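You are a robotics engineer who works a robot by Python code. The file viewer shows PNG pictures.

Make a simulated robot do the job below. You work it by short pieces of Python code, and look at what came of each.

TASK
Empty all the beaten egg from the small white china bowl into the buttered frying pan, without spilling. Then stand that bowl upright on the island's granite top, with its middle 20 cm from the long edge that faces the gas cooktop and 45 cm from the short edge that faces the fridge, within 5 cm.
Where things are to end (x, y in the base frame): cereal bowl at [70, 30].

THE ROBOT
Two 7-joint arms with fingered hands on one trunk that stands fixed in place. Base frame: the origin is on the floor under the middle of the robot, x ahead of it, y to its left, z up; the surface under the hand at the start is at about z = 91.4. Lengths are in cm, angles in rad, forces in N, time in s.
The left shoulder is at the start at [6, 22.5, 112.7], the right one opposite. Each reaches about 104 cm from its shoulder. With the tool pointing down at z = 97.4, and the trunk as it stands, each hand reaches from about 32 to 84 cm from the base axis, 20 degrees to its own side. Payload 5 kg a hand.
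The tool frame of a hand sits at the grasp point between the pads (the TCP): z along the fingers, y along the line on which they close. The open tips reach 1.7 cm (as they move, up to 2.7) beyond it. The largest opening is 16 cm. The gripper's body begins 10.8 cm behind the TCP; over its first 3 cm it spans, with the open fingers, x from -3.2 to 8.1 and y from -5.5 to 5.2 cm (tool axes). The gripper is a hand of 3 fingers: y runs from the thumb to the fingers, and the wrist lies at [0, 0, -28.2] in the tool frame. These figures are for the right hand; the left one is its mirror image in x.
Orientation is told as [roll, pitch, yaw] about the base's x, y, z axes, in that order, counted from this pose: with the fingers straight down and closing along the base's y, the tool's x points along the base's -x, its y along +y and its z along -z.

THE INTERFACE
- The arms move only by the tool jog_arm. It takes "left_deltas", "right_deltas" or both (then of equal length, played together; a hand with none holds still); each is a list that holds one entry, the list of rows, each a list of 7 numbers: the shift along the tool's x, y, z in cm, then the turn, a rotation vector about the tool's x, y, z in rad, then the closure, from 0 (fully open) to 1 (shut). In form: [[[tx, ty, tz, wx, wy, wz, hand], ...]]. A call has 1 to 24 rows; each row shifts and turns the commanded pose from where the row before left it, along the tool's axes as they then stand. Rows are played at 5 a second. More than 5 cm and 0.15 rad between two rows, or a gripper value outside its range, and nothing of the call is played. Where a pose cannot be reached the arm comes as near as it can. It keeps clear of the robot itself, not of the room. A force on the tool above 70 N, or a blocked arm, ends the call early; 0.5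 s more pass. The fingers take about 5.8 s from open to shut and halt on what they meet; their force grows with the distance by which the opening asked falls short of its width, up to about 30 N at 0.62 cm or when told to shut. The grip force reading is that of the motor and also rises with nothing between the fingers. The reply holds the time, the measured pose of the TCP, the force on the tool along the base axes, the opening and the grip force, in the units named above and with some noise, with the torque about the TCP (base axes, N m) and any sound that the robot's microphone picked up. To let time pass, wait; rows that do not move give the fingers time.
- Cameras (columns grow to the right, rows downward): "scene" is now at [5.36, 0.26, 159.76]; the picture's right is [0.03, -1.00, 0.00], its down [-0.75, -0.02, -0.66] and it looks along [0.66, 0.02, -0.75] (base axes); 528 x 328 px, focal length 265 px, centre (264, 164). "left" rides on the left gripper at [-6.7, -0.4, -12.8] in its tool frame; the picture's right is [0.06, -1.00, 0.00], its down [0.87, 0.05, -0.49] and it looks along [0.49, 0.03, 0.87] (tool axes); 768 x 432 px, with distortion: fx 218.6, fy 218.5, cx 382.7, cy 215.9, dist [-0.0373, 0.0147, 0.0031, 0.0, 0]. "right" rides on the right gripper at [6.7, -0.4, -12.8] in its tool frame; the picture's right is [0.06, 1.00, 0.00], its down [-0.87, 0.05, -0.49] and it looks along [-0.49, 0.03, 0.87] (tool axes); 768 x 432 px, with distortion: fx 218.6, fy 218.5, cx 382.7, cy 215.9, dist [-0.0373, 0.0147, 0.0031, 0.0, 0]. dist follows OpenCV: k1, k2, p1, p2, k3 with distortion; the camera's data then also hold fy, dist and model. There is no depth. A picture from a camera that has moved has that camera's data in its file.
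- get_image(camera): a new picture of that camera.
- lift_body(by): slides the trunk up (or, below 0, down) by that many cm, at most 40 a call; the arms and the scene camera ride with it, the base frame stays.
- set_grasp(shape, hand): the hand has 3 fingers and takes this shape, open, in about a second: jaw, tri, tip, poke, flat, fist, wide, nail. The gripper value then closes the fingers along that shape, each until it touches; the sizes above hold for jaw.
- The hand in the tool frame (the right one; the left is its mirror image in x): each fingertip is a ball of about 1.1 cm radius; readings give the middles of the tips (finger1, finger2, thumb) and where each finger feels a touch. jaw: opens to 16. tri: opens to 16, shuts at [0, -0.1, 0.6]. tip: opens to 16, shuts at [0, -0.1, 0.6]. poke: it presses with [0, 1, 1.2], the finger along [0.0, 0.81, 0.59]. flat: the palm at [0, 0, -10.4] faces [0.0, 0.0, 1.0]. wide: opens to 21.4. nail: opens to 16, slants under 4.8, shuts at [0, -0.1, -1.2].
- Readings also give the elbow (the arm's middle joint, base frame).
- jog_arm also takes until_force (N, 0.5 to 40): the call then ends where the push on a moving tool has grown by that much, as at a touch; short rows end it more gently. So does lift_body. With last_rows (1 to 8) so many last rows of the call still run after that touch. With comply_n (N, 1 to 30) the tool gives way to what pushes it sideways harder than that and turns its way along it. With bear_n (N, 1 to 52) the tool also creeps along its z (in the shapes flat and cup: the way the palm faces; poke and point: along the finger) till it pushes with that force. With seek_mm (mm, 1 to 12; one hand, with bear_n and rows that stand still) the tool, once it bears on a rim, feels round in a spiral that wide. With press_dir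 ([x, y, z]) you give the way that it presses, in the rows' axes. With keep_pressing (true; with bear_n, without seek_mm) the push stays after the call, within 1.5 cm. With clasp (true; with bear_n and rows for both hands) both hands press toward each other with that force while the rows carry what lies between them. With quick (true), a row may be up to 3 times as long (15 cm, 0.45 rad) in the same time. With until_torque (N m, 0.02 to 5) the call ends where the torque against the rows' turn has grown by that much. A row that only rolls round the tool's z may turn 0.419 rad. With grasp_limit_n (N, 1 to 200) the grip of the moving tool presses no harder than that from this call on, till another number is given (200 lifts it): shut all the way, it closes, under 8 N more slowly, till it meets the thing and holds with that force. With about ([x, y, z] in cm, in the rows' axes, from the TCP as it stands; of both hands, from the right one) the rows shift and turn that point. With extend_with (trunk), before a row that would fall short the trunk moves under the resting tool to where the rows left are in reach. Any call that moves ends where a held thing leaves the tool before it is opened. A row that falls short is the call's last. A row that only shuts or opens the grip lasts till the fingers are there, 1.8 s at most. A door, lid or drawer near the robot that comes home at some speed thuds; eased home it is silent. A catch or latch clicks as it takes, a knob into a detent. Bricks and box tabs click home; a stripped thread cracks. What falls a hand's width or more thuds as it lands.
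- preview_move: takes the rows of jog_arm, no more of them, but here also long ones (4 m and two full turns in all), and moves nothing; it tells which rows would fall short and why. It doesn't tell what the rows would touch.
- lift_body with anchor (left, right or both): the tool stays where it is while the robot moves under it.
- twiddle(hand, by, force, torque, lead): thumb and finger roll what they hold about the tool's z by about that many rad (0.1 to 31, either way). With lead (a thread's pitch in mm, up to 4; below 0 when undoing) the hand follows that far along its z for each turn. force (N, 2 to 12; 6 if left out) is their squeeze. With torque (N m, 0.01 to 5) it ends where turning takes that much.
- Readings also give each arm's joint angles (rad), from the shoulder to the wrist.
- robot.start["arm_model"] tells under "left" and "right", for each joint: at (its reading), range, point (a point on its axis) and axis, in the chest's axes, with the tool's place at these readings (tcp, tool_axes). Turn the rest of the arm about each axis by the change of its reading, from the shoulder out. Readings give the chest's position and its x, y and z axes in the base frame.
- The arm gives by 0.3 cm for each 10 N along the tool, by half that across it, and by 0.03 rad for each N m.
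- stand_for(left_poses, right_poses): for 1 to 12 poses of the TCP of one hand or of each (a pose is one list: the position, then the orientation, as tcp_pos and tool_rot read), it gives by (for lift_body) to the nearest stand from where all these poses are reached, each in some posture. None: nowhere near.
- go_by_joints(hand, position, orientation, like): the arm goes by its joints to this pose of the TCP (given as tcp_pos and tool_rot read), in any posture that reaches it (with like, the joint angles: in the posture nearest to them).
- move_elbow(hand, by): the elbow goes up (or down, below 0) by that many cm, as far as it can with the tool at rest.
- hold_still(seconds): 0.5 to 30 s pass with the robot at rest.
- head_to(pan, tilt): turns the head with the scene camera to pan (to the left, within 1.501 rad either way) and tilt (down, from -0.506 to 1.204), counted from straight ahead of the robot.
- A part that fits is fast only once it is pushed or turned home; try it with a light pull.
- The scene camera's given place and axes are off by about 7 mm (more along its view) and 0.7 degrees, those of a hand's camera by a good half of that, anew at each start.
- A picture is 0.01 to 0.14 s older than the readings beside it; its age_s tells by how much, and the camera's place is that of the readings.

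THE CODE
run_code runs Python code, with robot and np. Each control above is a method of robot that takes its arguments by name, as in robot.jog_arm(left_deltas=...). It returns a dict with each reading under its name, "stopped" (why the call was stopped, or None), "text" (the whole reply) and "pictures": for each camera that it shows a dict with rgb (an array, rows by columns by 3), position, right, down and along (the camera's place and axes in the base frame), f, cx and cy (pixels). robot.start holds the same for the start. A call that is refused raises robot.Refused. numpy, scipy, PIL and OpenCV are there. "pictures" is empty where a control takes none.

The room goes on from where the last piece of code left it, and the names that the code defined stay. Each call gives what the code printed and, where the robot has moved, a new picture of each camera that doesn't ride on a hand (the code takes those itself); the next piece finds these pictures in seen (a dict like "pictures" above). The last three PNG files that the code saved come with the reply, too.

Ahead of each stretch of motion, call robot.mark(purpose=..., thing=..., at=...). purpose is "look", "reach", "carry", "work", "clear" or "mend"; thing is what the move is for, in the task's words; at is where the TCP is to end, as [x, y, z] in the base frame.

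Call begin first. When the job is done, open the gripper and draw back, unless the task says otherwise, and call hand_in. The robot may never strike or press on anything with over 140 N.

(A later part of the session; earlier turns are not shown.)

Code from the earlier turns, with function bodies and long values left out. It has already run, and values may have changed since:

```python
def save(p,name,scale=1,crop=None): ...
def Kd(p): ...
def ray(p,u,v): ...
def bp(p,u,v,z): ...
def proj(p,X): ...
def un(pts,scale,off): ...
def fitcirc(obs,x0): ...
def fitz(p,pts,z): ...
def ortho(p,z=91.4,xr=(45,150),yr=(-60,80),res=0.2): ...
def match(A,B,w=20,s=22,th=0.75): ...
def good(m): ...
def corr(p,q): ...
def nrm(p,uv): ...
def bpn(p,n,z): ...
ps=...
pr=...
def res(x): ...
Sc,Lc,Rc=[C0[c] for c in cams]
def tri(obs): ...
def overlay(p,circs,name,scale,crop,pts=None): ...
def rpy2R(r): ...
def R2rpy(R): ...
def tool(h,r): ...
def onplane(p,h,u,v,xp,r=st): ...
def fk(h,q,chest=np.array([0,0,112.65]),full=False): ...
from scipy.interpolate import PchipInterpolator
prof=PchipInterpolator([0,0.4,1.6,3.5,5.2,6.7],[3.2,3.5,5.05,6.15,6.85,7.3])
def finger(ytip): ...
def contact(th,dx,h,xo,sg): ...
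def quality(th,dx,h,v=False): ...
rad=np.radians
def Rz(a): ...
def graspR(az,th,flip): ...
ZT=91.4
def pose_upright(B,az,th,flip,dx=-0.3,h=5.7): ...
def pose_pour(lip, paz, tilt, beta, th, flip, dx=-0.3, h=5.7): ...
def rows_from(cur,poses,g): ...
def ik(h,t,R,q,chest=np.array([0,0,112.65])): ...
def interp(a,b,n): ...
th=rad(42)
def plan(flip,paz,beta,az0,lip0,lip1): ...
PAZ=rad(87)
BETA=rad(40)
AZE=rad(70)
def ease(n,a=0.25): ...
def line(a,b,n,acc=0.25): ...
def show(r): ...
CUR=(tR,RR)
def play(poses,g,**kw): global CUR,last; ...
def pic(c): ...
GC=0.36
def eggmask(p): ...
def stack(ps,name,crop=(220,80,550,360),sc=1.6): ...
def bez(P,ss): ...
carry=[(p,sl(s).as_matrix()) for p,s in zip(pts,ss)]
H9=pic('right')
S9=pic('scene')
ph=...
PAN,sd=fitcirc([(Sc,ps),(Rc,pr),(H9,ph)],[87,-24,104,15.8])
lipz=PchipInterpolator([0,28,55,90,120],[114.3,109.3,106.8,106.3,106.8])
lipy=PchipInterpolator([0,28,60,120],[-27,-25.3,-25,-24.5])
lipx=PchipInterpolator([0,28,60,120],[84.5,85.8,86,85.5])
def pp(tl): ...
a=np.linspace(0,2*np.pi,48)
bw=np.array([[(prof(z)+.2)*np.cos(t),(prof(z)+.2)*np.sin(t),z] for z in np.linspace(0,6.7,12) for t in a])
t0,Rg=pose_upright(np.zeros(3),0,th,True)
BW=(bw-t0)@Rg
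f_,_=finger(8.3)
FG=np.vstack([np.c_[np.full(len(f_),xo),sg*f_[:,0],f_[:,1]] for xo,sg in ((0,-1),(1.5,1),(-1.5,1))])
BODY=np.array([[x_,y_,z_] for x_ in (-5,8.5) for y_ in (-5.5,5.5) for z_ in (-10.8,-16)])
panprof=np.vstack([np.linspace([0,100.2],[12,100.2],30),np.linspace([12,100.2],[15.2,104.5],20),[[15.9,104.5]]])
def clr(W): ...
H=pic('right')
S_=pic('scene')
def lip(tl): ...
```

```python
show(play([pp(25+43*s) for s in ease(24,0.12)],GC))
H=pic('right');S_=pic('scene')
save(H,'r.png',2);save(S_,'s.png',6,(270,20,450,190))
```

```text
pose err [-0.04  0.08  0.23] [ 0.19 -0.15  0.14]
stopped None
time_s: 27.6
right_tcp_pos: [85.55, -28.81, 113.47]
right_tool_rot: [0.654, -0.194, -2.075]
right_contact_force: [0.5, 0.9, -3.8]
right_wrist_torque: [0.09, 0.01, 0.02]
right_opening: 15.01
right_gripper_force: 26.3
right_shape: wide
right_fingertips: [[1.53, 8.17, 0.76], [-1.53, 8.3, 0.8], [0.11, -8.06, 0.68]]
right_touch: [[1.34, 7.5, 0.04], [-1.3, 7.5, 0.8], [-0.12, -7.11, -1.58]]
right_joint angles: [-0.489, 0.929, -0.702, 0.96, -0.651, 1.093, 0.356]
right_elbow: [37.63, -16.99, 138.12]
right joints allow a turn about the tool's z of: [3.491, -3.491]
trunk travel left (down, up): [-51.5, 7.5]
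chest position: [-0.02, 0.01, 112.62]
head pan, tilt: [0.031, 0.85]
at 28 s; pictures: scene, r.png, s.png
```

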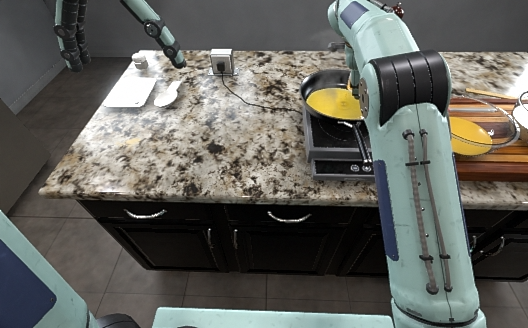

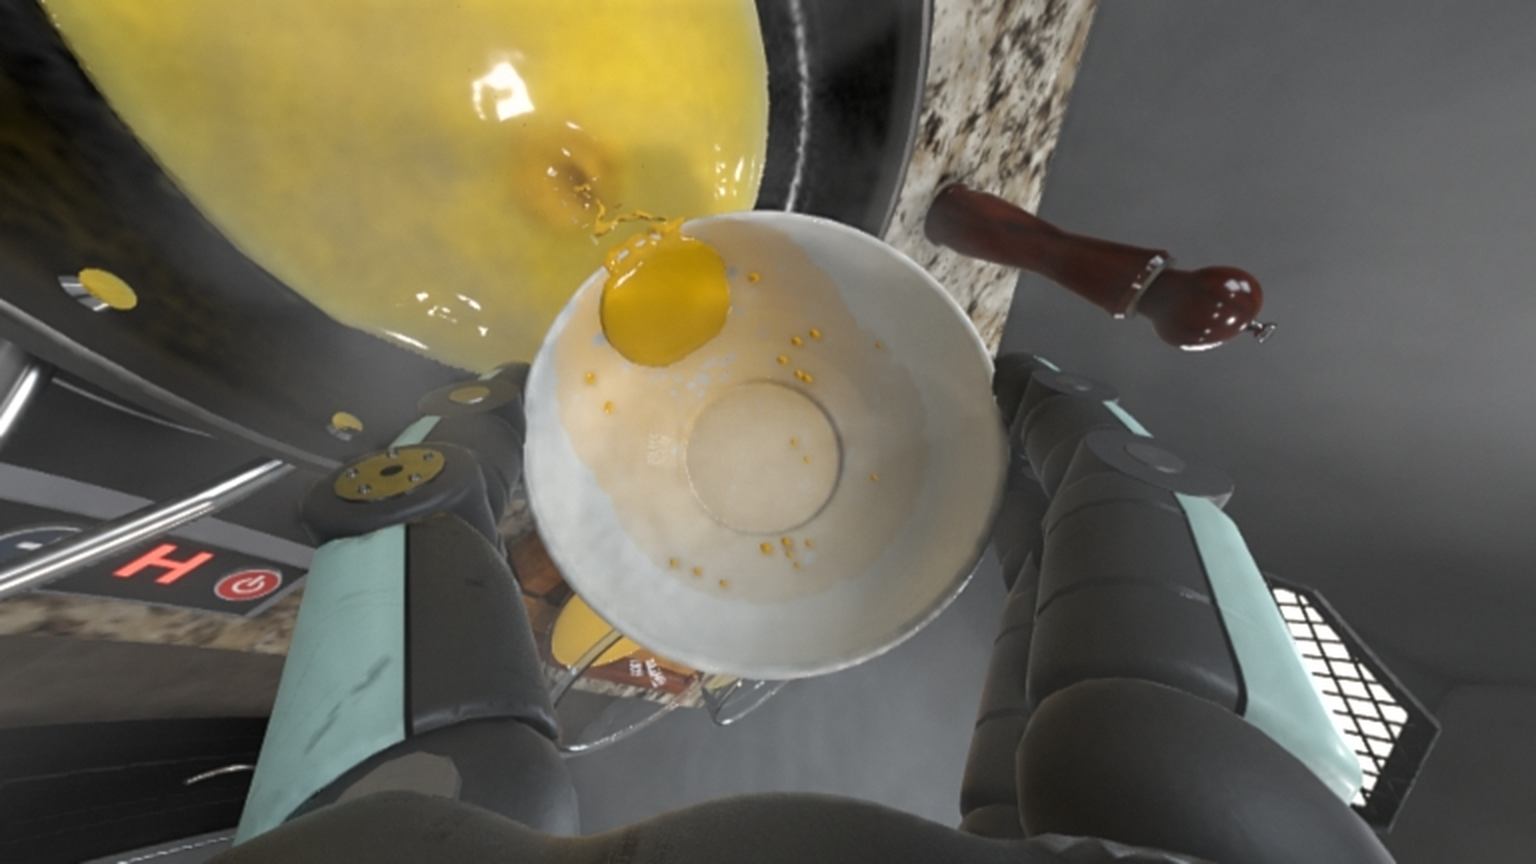

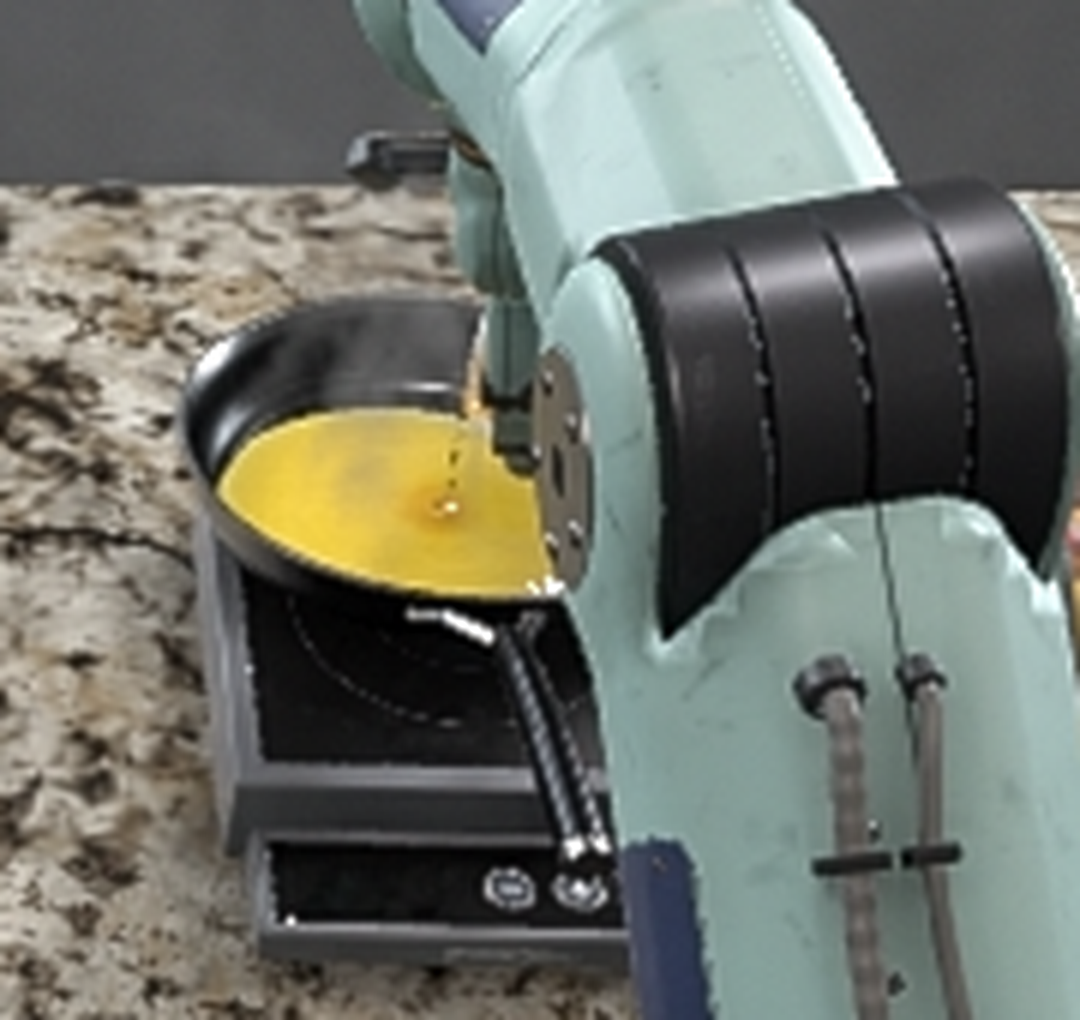

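```python
r=play([pp(68+42*s) for s in ease(15,0.3)],GC);show(r)
Ha=pic('right')
if not r['stopped']:
    show(robot.hold_still(seconds=3))
H=pic('right');S_=pic('scene')
save(Ha,'l.png',1);save(H,'r.png',2);save(S_,'s.png',3)
```

```text
pose err [0.05 0.08 0.03] [-0.13 -0.05 -0.07]
stopped None
time_s: 34.5
right_tcp_pos: [85.6, -22.95, 114.23]
right_tool_rot: [1.105, -0.828, -2.315]
right_contact_force: [0.9, 0.0, -3.1]
right_wrist_torque: [0.06, 0.03, -0.01]
right_opening: 15.01
right_gripper_force: 26.1
right_shape: wide
right_fingertips: [[1.53, 8.17, 0.76], [-1.53, 8.3, 0.8], [-0.03, -8.25, 0.65]]
right_touch: [[1.37, 7.54, -0.05], [-1.3, 7.47, 0.83], [-0.13, -7.07, -1.56]]
right_joint angles: [-0.702, 1.337, -1.035, 0.85, -1.026, 1.312, 0.415]
right_elbow: [38.4, -3.55, 127.43]
right joints allow a turn about the tool's z of: [3.316, -3.491]
trunk travel left (down, up): [-51.5, 7.5]
chest position: [-0.02, 0.02, 112.62]
head pan, tilt: [0.031, 0.85]
stopped None
time_s: 37.7
right_tcp_pos: [85.59, -22.97, 114.22]
right_tool_rot: [1.105, -0.828, -2.315]
right_contact_force: [-0.3, -0.7, -4.1]
right_mean force: [0.04, -0.07, -3.19]
right_wrist_torque: [0.07, 0.04, 0.0]
right_opening: 15.01
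right_gripper_force: 26.1
right_shape: wide
right_fingertips: [[1.53, 8.17, 0.76], [-1.53, 8.3, 0.8], [-0.03, -8.25, 0.65]]
right_touch: [[1.38, 7.42, -0.01], [-1.29, 7.48, 0.7], [-0.14, -7.13, -1.59]]
right_joint angles: [-0.702, 1.337, -1.035, 0.85, -1.025, 1.312, 0.414]
right_elbow: [38.4, -3.55, 127.43]
trunk travel left (down, up): [-51.5, 7.5]
chest position: [-0.02, 0.02, 112.62]
head pan, tilt: [0.031, 0.85]
at 38 s; pictures: scene, l.png, r.png, s.png
```

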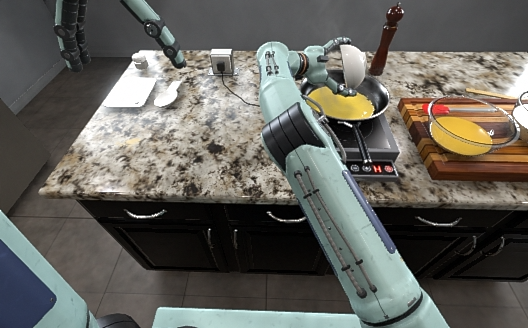

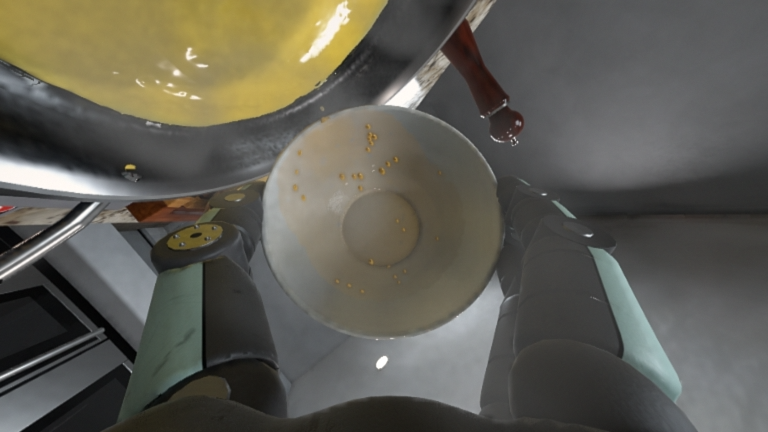

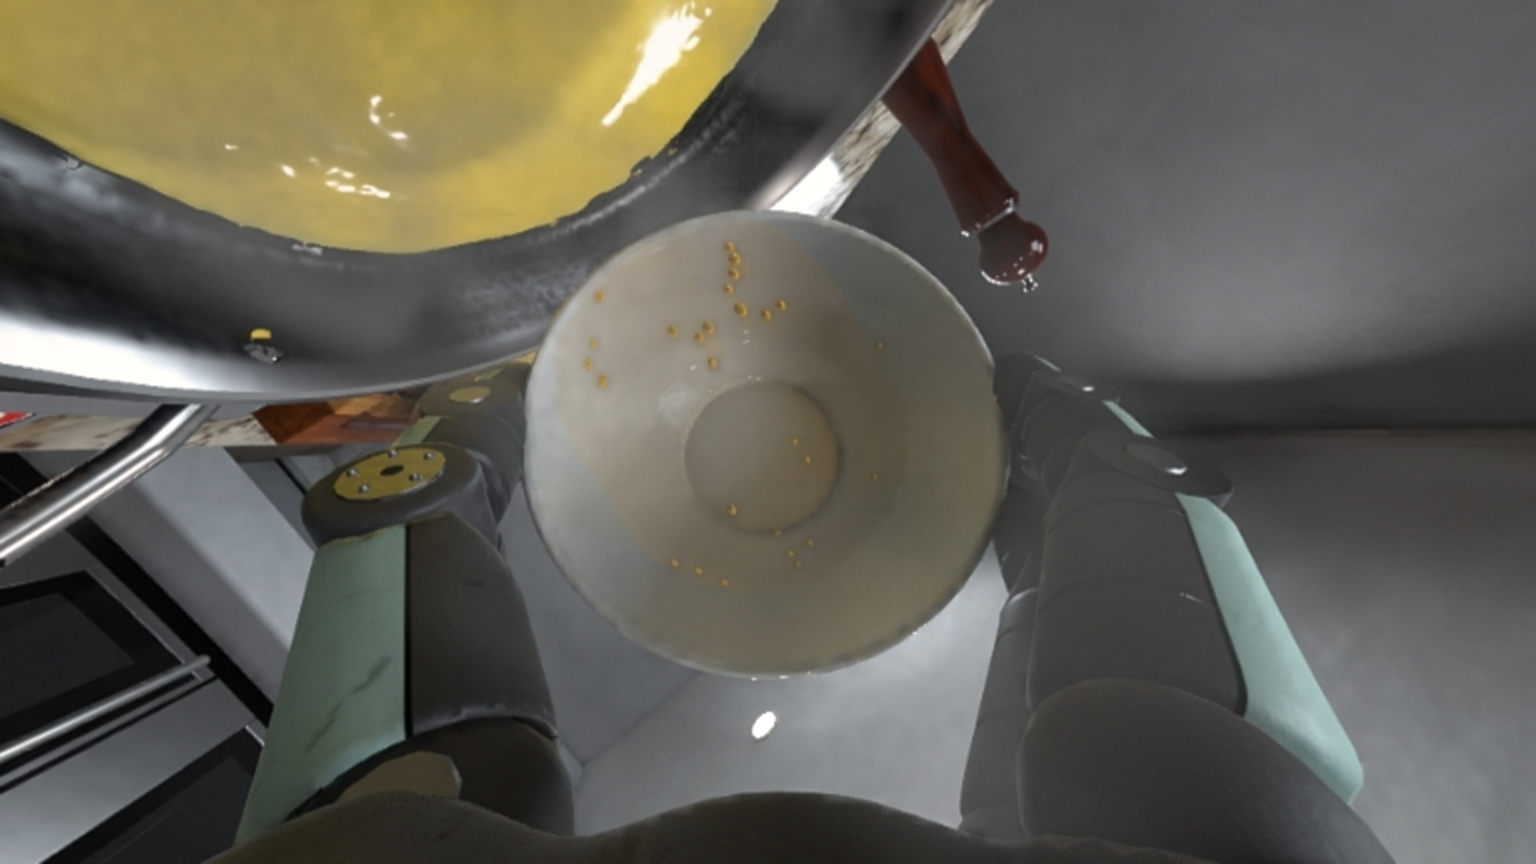

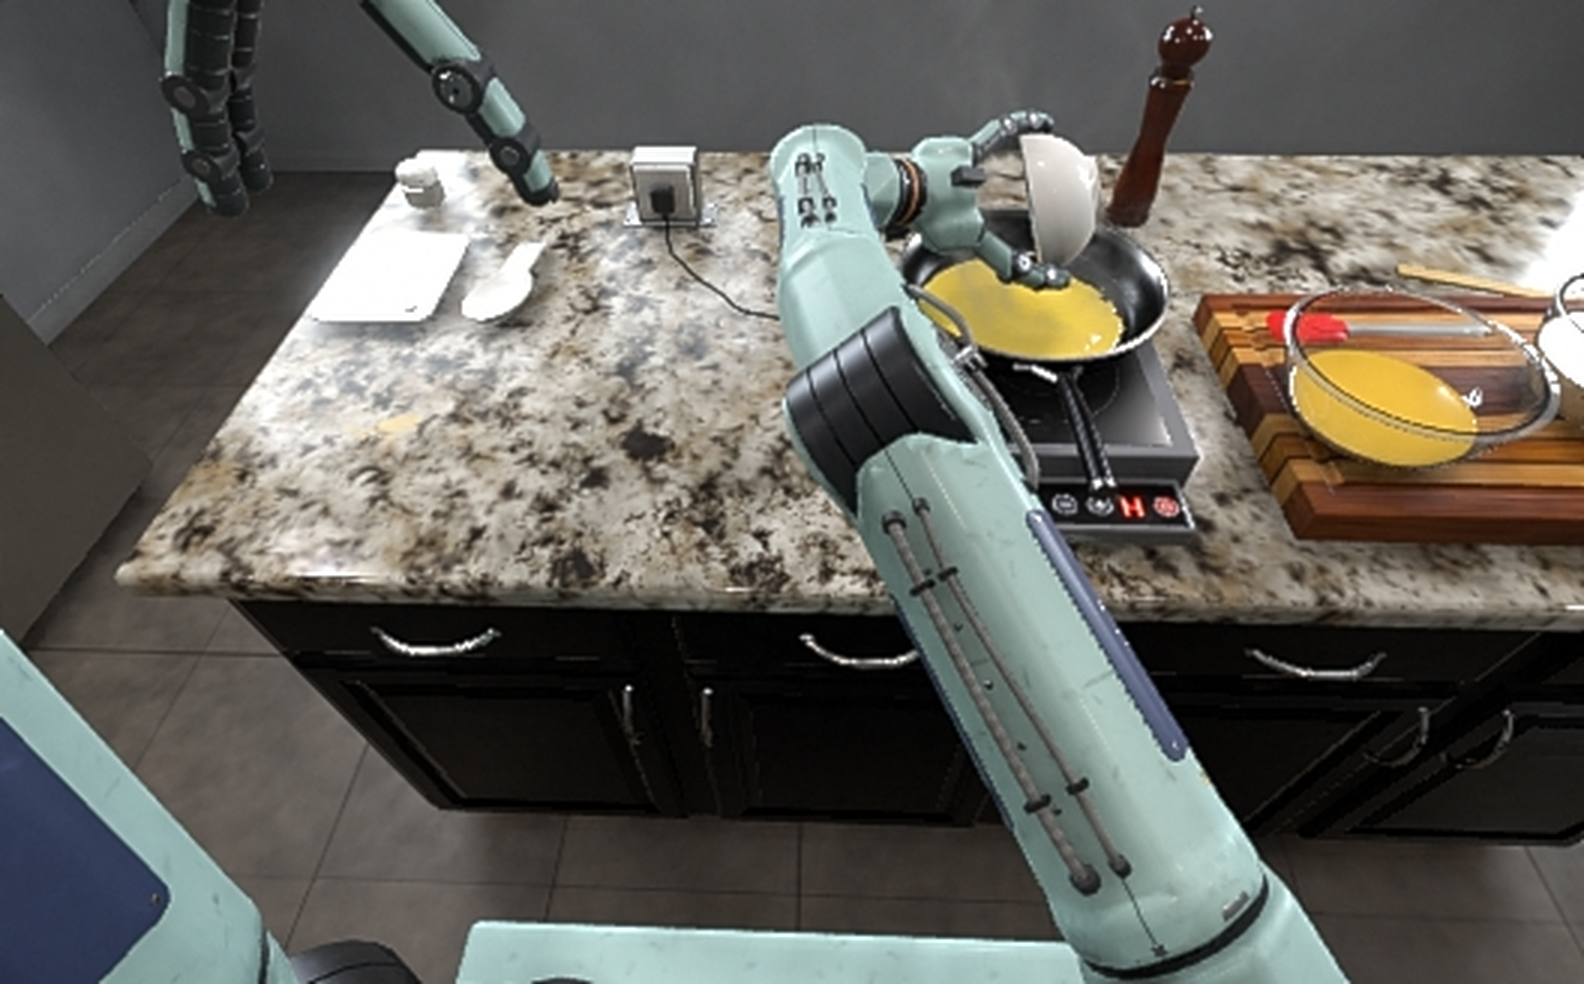

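```python
E=pose_upright(np.array([70,30,ZT]),AZE,th,True);E=(E[0]-E[1][:,1]*0.35,E[1])
n=24
sr=np.r_[ease(19,0.2),np.ones(n-19)];stt=np.r_[np.zeros(6),ease(n-6,0.27)]
pts=bez([CUR[0],CUR[0]+[-6,18,4],E[0]+[0,-4,20],E[0]+[0,0,3]],stt)
back=[]
for p,a_,b_ in zip(pts,sr,stt):
    back.append((p,pose_pour([0,0,0],PAZ+(AZE+BETA-PAZ)*b_,rad(110*(1-a_)),BETA,th,True)[1]))
cl=[clr(BW@R.T+t) for t,R in back]
for (t,R),c,a_ in zip(back,cl,sr): print(t,round(c,1),round(110*(1-a_)))
rows=np.array(rows_from(CUR,back,GC));print(np.linalg.norm(rows[:,:3],axis=1).max(),np.linalg.norm(rows[:,3:6],axis=1).max())
pv=robot.preview_move(right_deltas=[rows.tolist()])['text'];print(pv)
if 'every row is in reach' in pv and min(cl)>2.8:
    robot.mark(purpose='carry',thing='small white china bowl',at=list(map(float,E[0])))
    show(play(back,GC))
    H=pic('right');S_=pic('scene')
    overlay(H,[[70,30,98.27+3,7.5],[70,30,92.2+3,3.2]],'r.png',2,(0,0,768,432));save(S_,'s.png',3)
```

```text
[ 85.55 -23.03 114.2 ] 6.4 110
[ 85.55 -23.03 114.2 ] 6.3 107
[ 85.55 -23.03 114.2 ] 6.2 102
[ 85.55 -23.03 114.2 ] 6.2 95
[ 85.55 -23.03 114.2 ] 6.3 88
[ 85.55 -23.03 114.2 ] 6.6 80
[ 85.5  -22.88 114.23] 6.9 73
[ 85.17 -21.9  114.44] 7.3 66
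[ 84.41 -19.61 114.87] 6.3 59
[ 83.23 -16.01 115.4 ] 5.2 51
[ 81.8  -11.67 115.85] 4.6 44
[ 80.35  -7.22 116.09] 5.3 37
[ 78.91  -2.76 116.11] 7.7 30
[ 77.49   1.71 115.9 ] 10.1 22
[ 76.09   6.16 115.42] 13.6 15
[ 74.72  10.57 114.64] 17.2 8
[ 73.39  14.92 113.48] 20.9 3
[ 72.15  19.14 111.85] 24.5 0
[ 71.04  23.09 109.59] 27.8 0
[ 70.17  26.45 106.61] 30.7 0
[ 69.72  28.59 103.5 ] 32.8 0
[ 69.58  29.52 101.25] 33.8 0
[ 69.57  29.8  100.25] 34.1 0
[ 69.57  29.84 100.1 ] 34.2 0
4.690316070897055 0.1299440015329424
every row is in reach
right fingertips at the last pose, as now bent (base frame): [[77.9, 28.5, 100.7], [77.3, 26.6, 98.5], [62.2, 33.1, 99.6]]
pose err [-0.05 -0.11 -0.09] [-0.2   0.07 -0.35]
stopped None
time_s: 42.9
right_tcp_pos: [69.52, 29.73, 100.01]
right_tool_rot: [0.0, 0.834, -1.926]
right_contact_force: [-0.5, -0.8, -3.1]
right_wrist_torque: [0.01, -0.04, 0.02]
right_opening: 14.95
right_gripper_force: 26.3
right_shape: wide
right_fingertips: [[1.53, 8.17, 0.76], [-1.53, 8.3, 0.8], [0.02, -8.12, 0.71]]
right_touch: [[1.34, 7.45, 0.14], [-1.28, 7.6, 0.84], [-0.07, -7.08, -1.61]]
right_joint angles: [-0.454, 1.063, 0.133, 1.272, 0.265, 0.442, 0.363]
right_elbow: [38.79, -12.37, 133.5]
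right joints allow a turn about the tool's z of: [3.316, -4.189]
trunk travel left (down, up): [-51.5, 7.5]
chest position: [-0.04, 0.04, 112.62]
head pan, tilt: [0.031, 0.85]
at 43 s; pictures: scene, r.png, s.png
```

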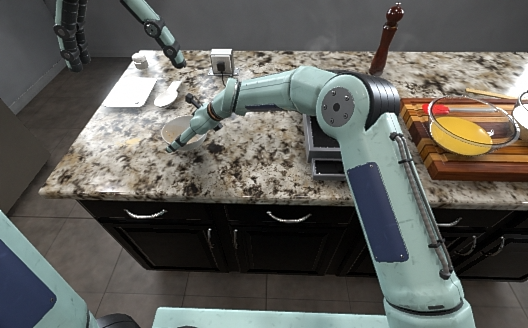

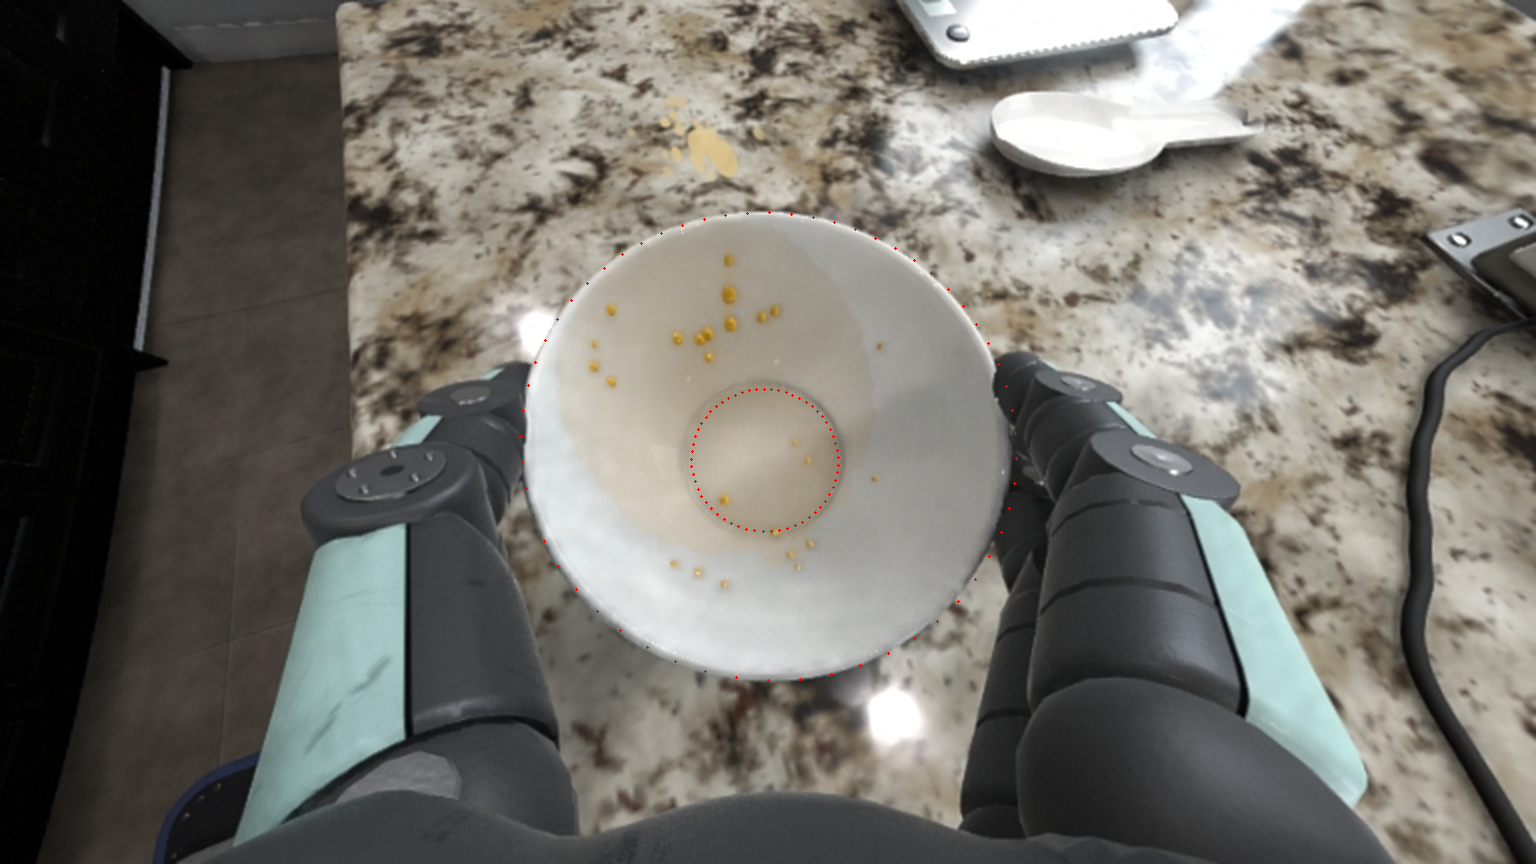

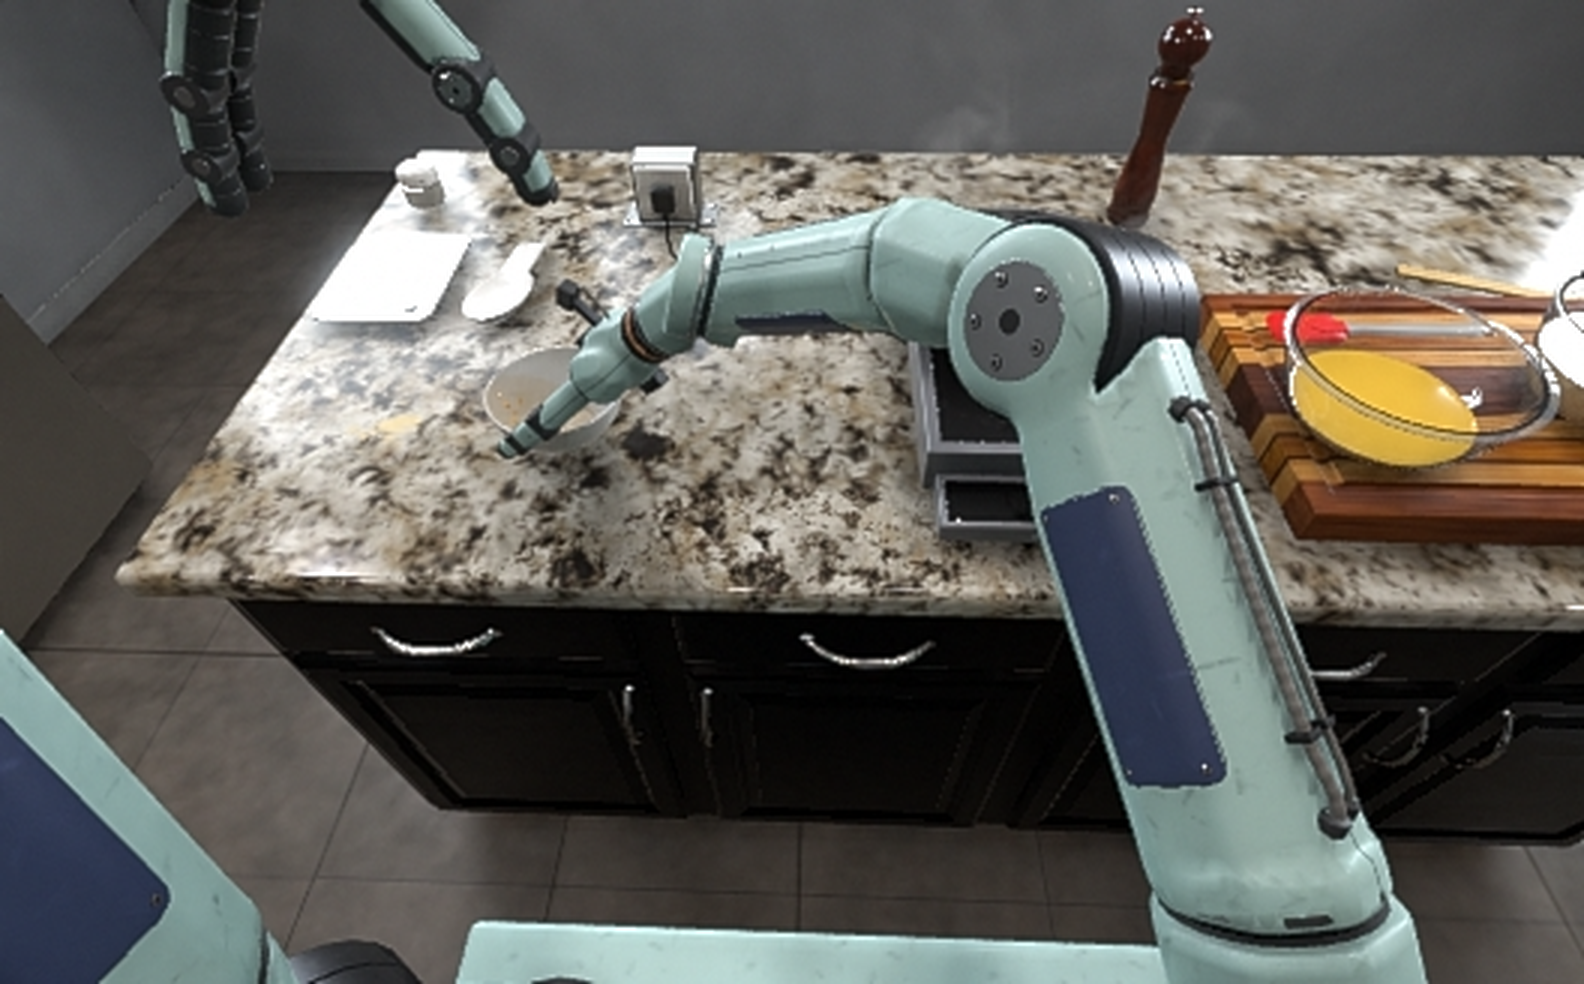

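```python
dz=np.cumsum([0.3,0.5,0.5,0.5,0.4,0.3,0.2,0.15,0.15,0.15,0.15,0.15])
show(play([(CUR[0]-[0,0,d],CUR[1]) for d in dz],GC,until_force=3))
```

```text
pose err [0.19 0.12 0.44] [-0.22  0.04 -0.28]
stopped stopped in row 12 (right hand): the force on the tool changed by as much as was asked; the commanded pose now lies on the row's line, as far along as the tool got
time_s: 45.7
right_tcp_pos: [69.76, 29.96, 97.09]
right_tool_rot: [0.001, 0.834, -1.924]
right_contact_force: [0.5, 0.9, -1.7]
right_wrist_torque: [-0.01, -0.04, 0.03]
right_opening: 14.95
right_gripper_force: 26.0
right_shape: wide
right_fingertips: [[1.53, 8.17, 0.76], [-1.53, 8.3, 0.8], [0.02, -8.12, 0.71]]
right_touch: [[1.45, 7.45, -0.06], [-1.32, 7.52, 0.82], [-0.02, -7.11, -1.57]]
right_joint angles: [-0.426, 1.107, 0.157, 1.274, 0.276, 0.396, 0.34]
right_elbow: [39.94, -12.24, 131.82]
right joints allow a turn about the tool's z of: [3.316, -4.189]
trunk travel left (down, up): [-51.5, 7.5]
chest position: [-0.03, 0.05, 112.61]
head pan, tilt: [0.031, 0.85]
stopped in row 12 (right hand): the force on the tool changed by as much as was asked; the commanded pose now lies on the row's line, as far along as the tool got
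at 46 s; pictures: scene
```

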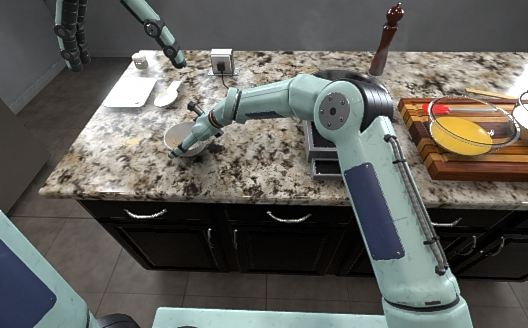

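```python
END=(CUR[0]-CUR[1][:,2]*22+[0,0,10],CUR[1])
robot.mark(purpose='clear',thing='small white china bowl',at=list(map(float,END[0])))
path=[CUR]*4+line(CUR,END,12,0.4)
show(play(path,[0.27,0.22,0.17,0.13]+[0.1]*12))
H=pic('right');S_=pic('scene');Lf=pic('left')
cs=[[70,30,98.27,7.5]]
overlay(H,cs+[PAN],'r.png',2,(0,0,768,432));overlay(S_,cs+[PAN],'s.png',3,(0,0,528,328));overlay(Lf,cs,'l.png',2,(0,0,768,200))
```

```text
pose err [-0.1  -0.11  0.15] [ 0.18 -0.19  0.33]
stopped None
time_s: 51.5
right_tcp_pos: [64.0, 14.57, 122.02]
right_tool_rot: [0.004, 0.838, -1.916]
right_contact_force: [0.5, 0.6, 0.1]
right_wrist_torque: [0.01, 0.02, 0.0]
right_opening: 19.11
right_gripper_force: 0.0
right_shape: wide
right_fingertips: [[1.49, 10.59, -0.41], [-1.5, 10.7, -0.31], [-0.06, -10.73, -0.4]]
right_joint angles: [-0.41, 0.532, 0.093, 1.501, 0.138, 0.801, 0.346]
right_elbow: [27.87, -24.42, 146.81]
right joints allow a turn about the tool's z of: [3.491, -4.014]
trunk travel left (down, up): [-51.5, 7.5]
chest position: [-0.05, 0.03, 112.62]
head pan, tilt: [0.031, 0.85]
at 51 s; pictures: scene, r.png, s.png, l.png
```

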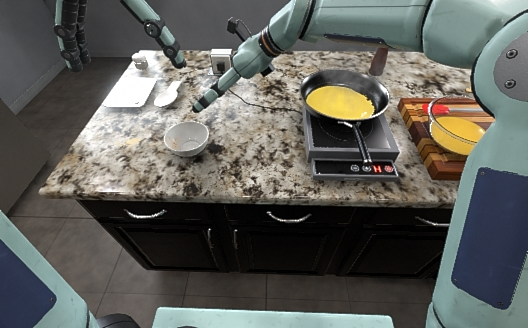

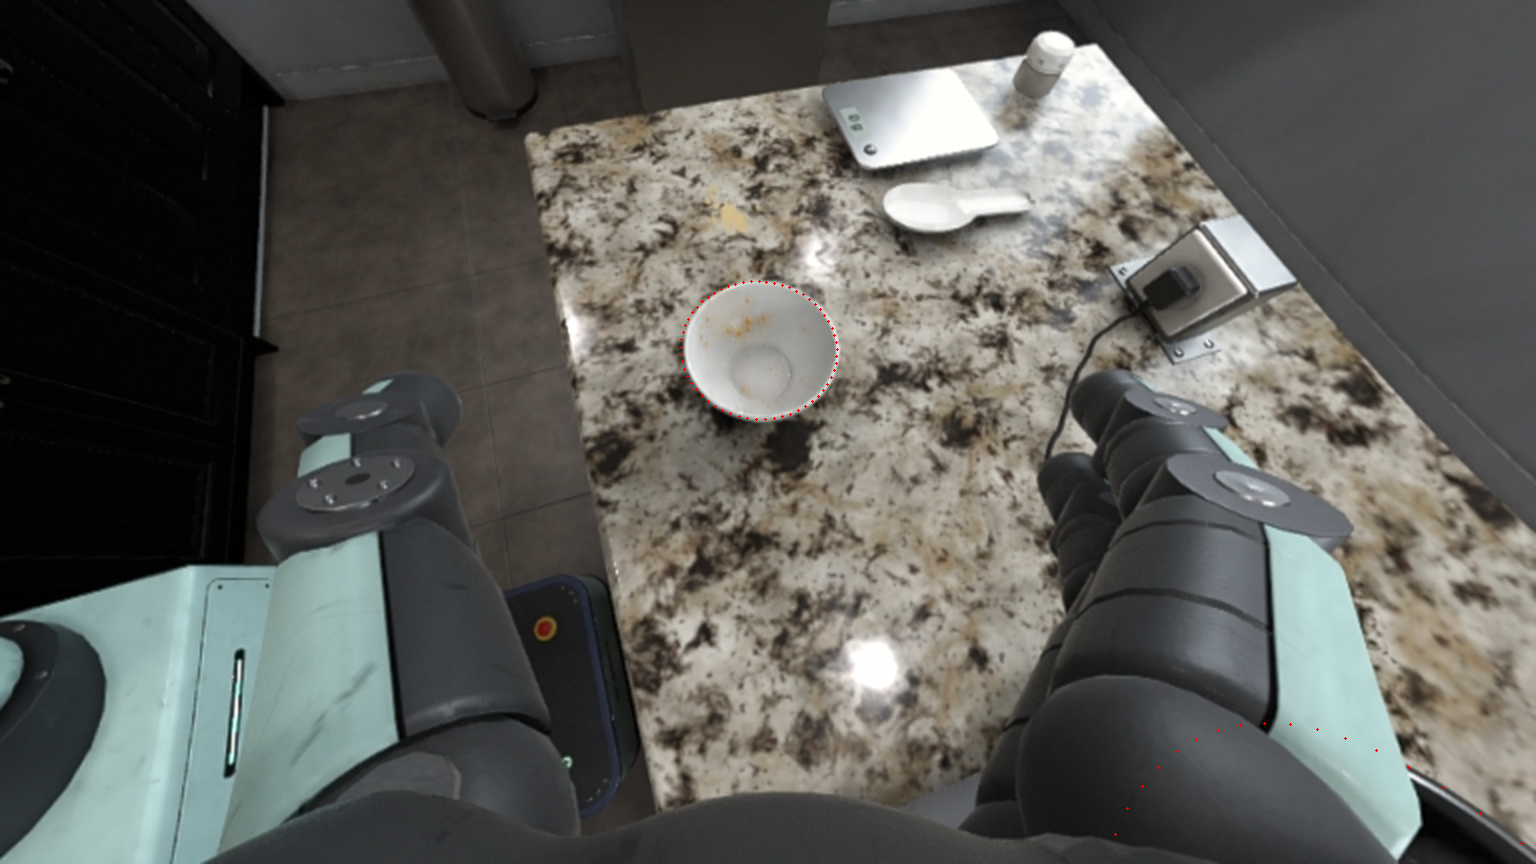

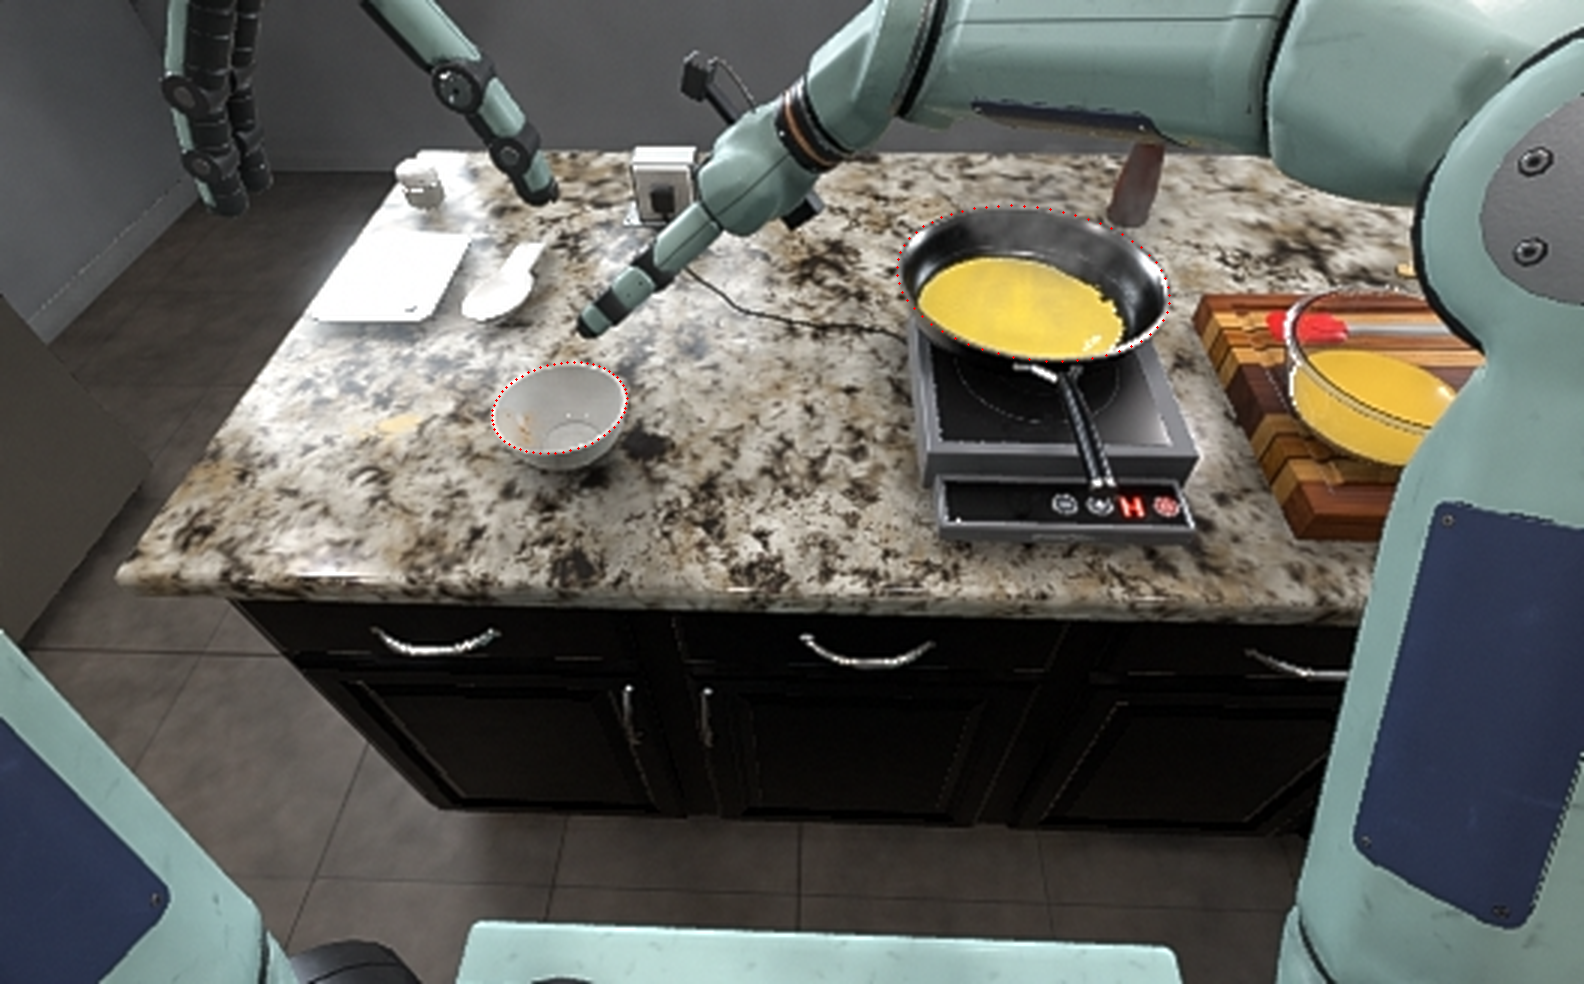

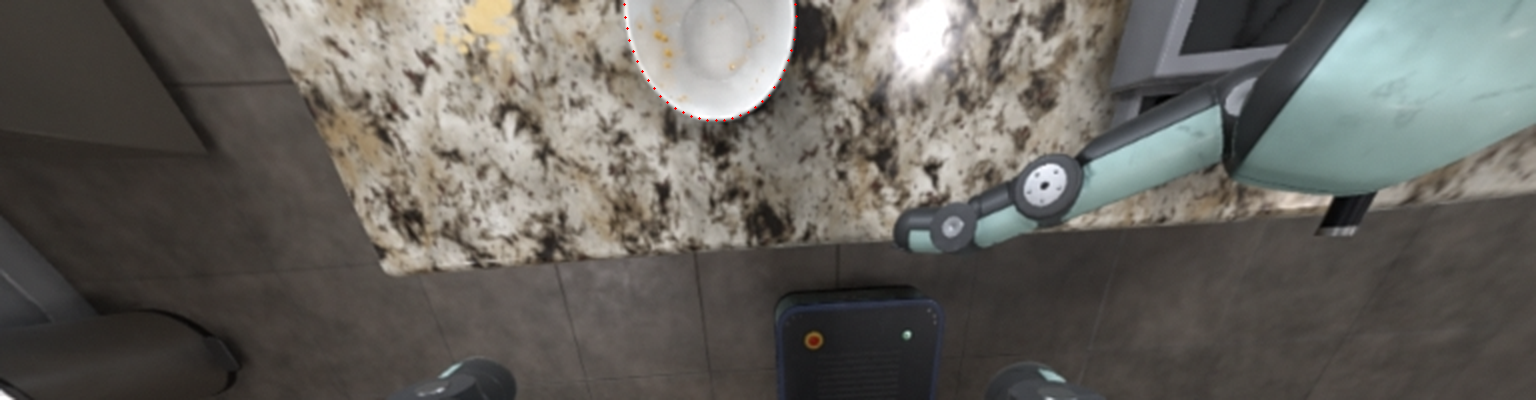

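Request:
hand_in()

```text
Handed in.
```

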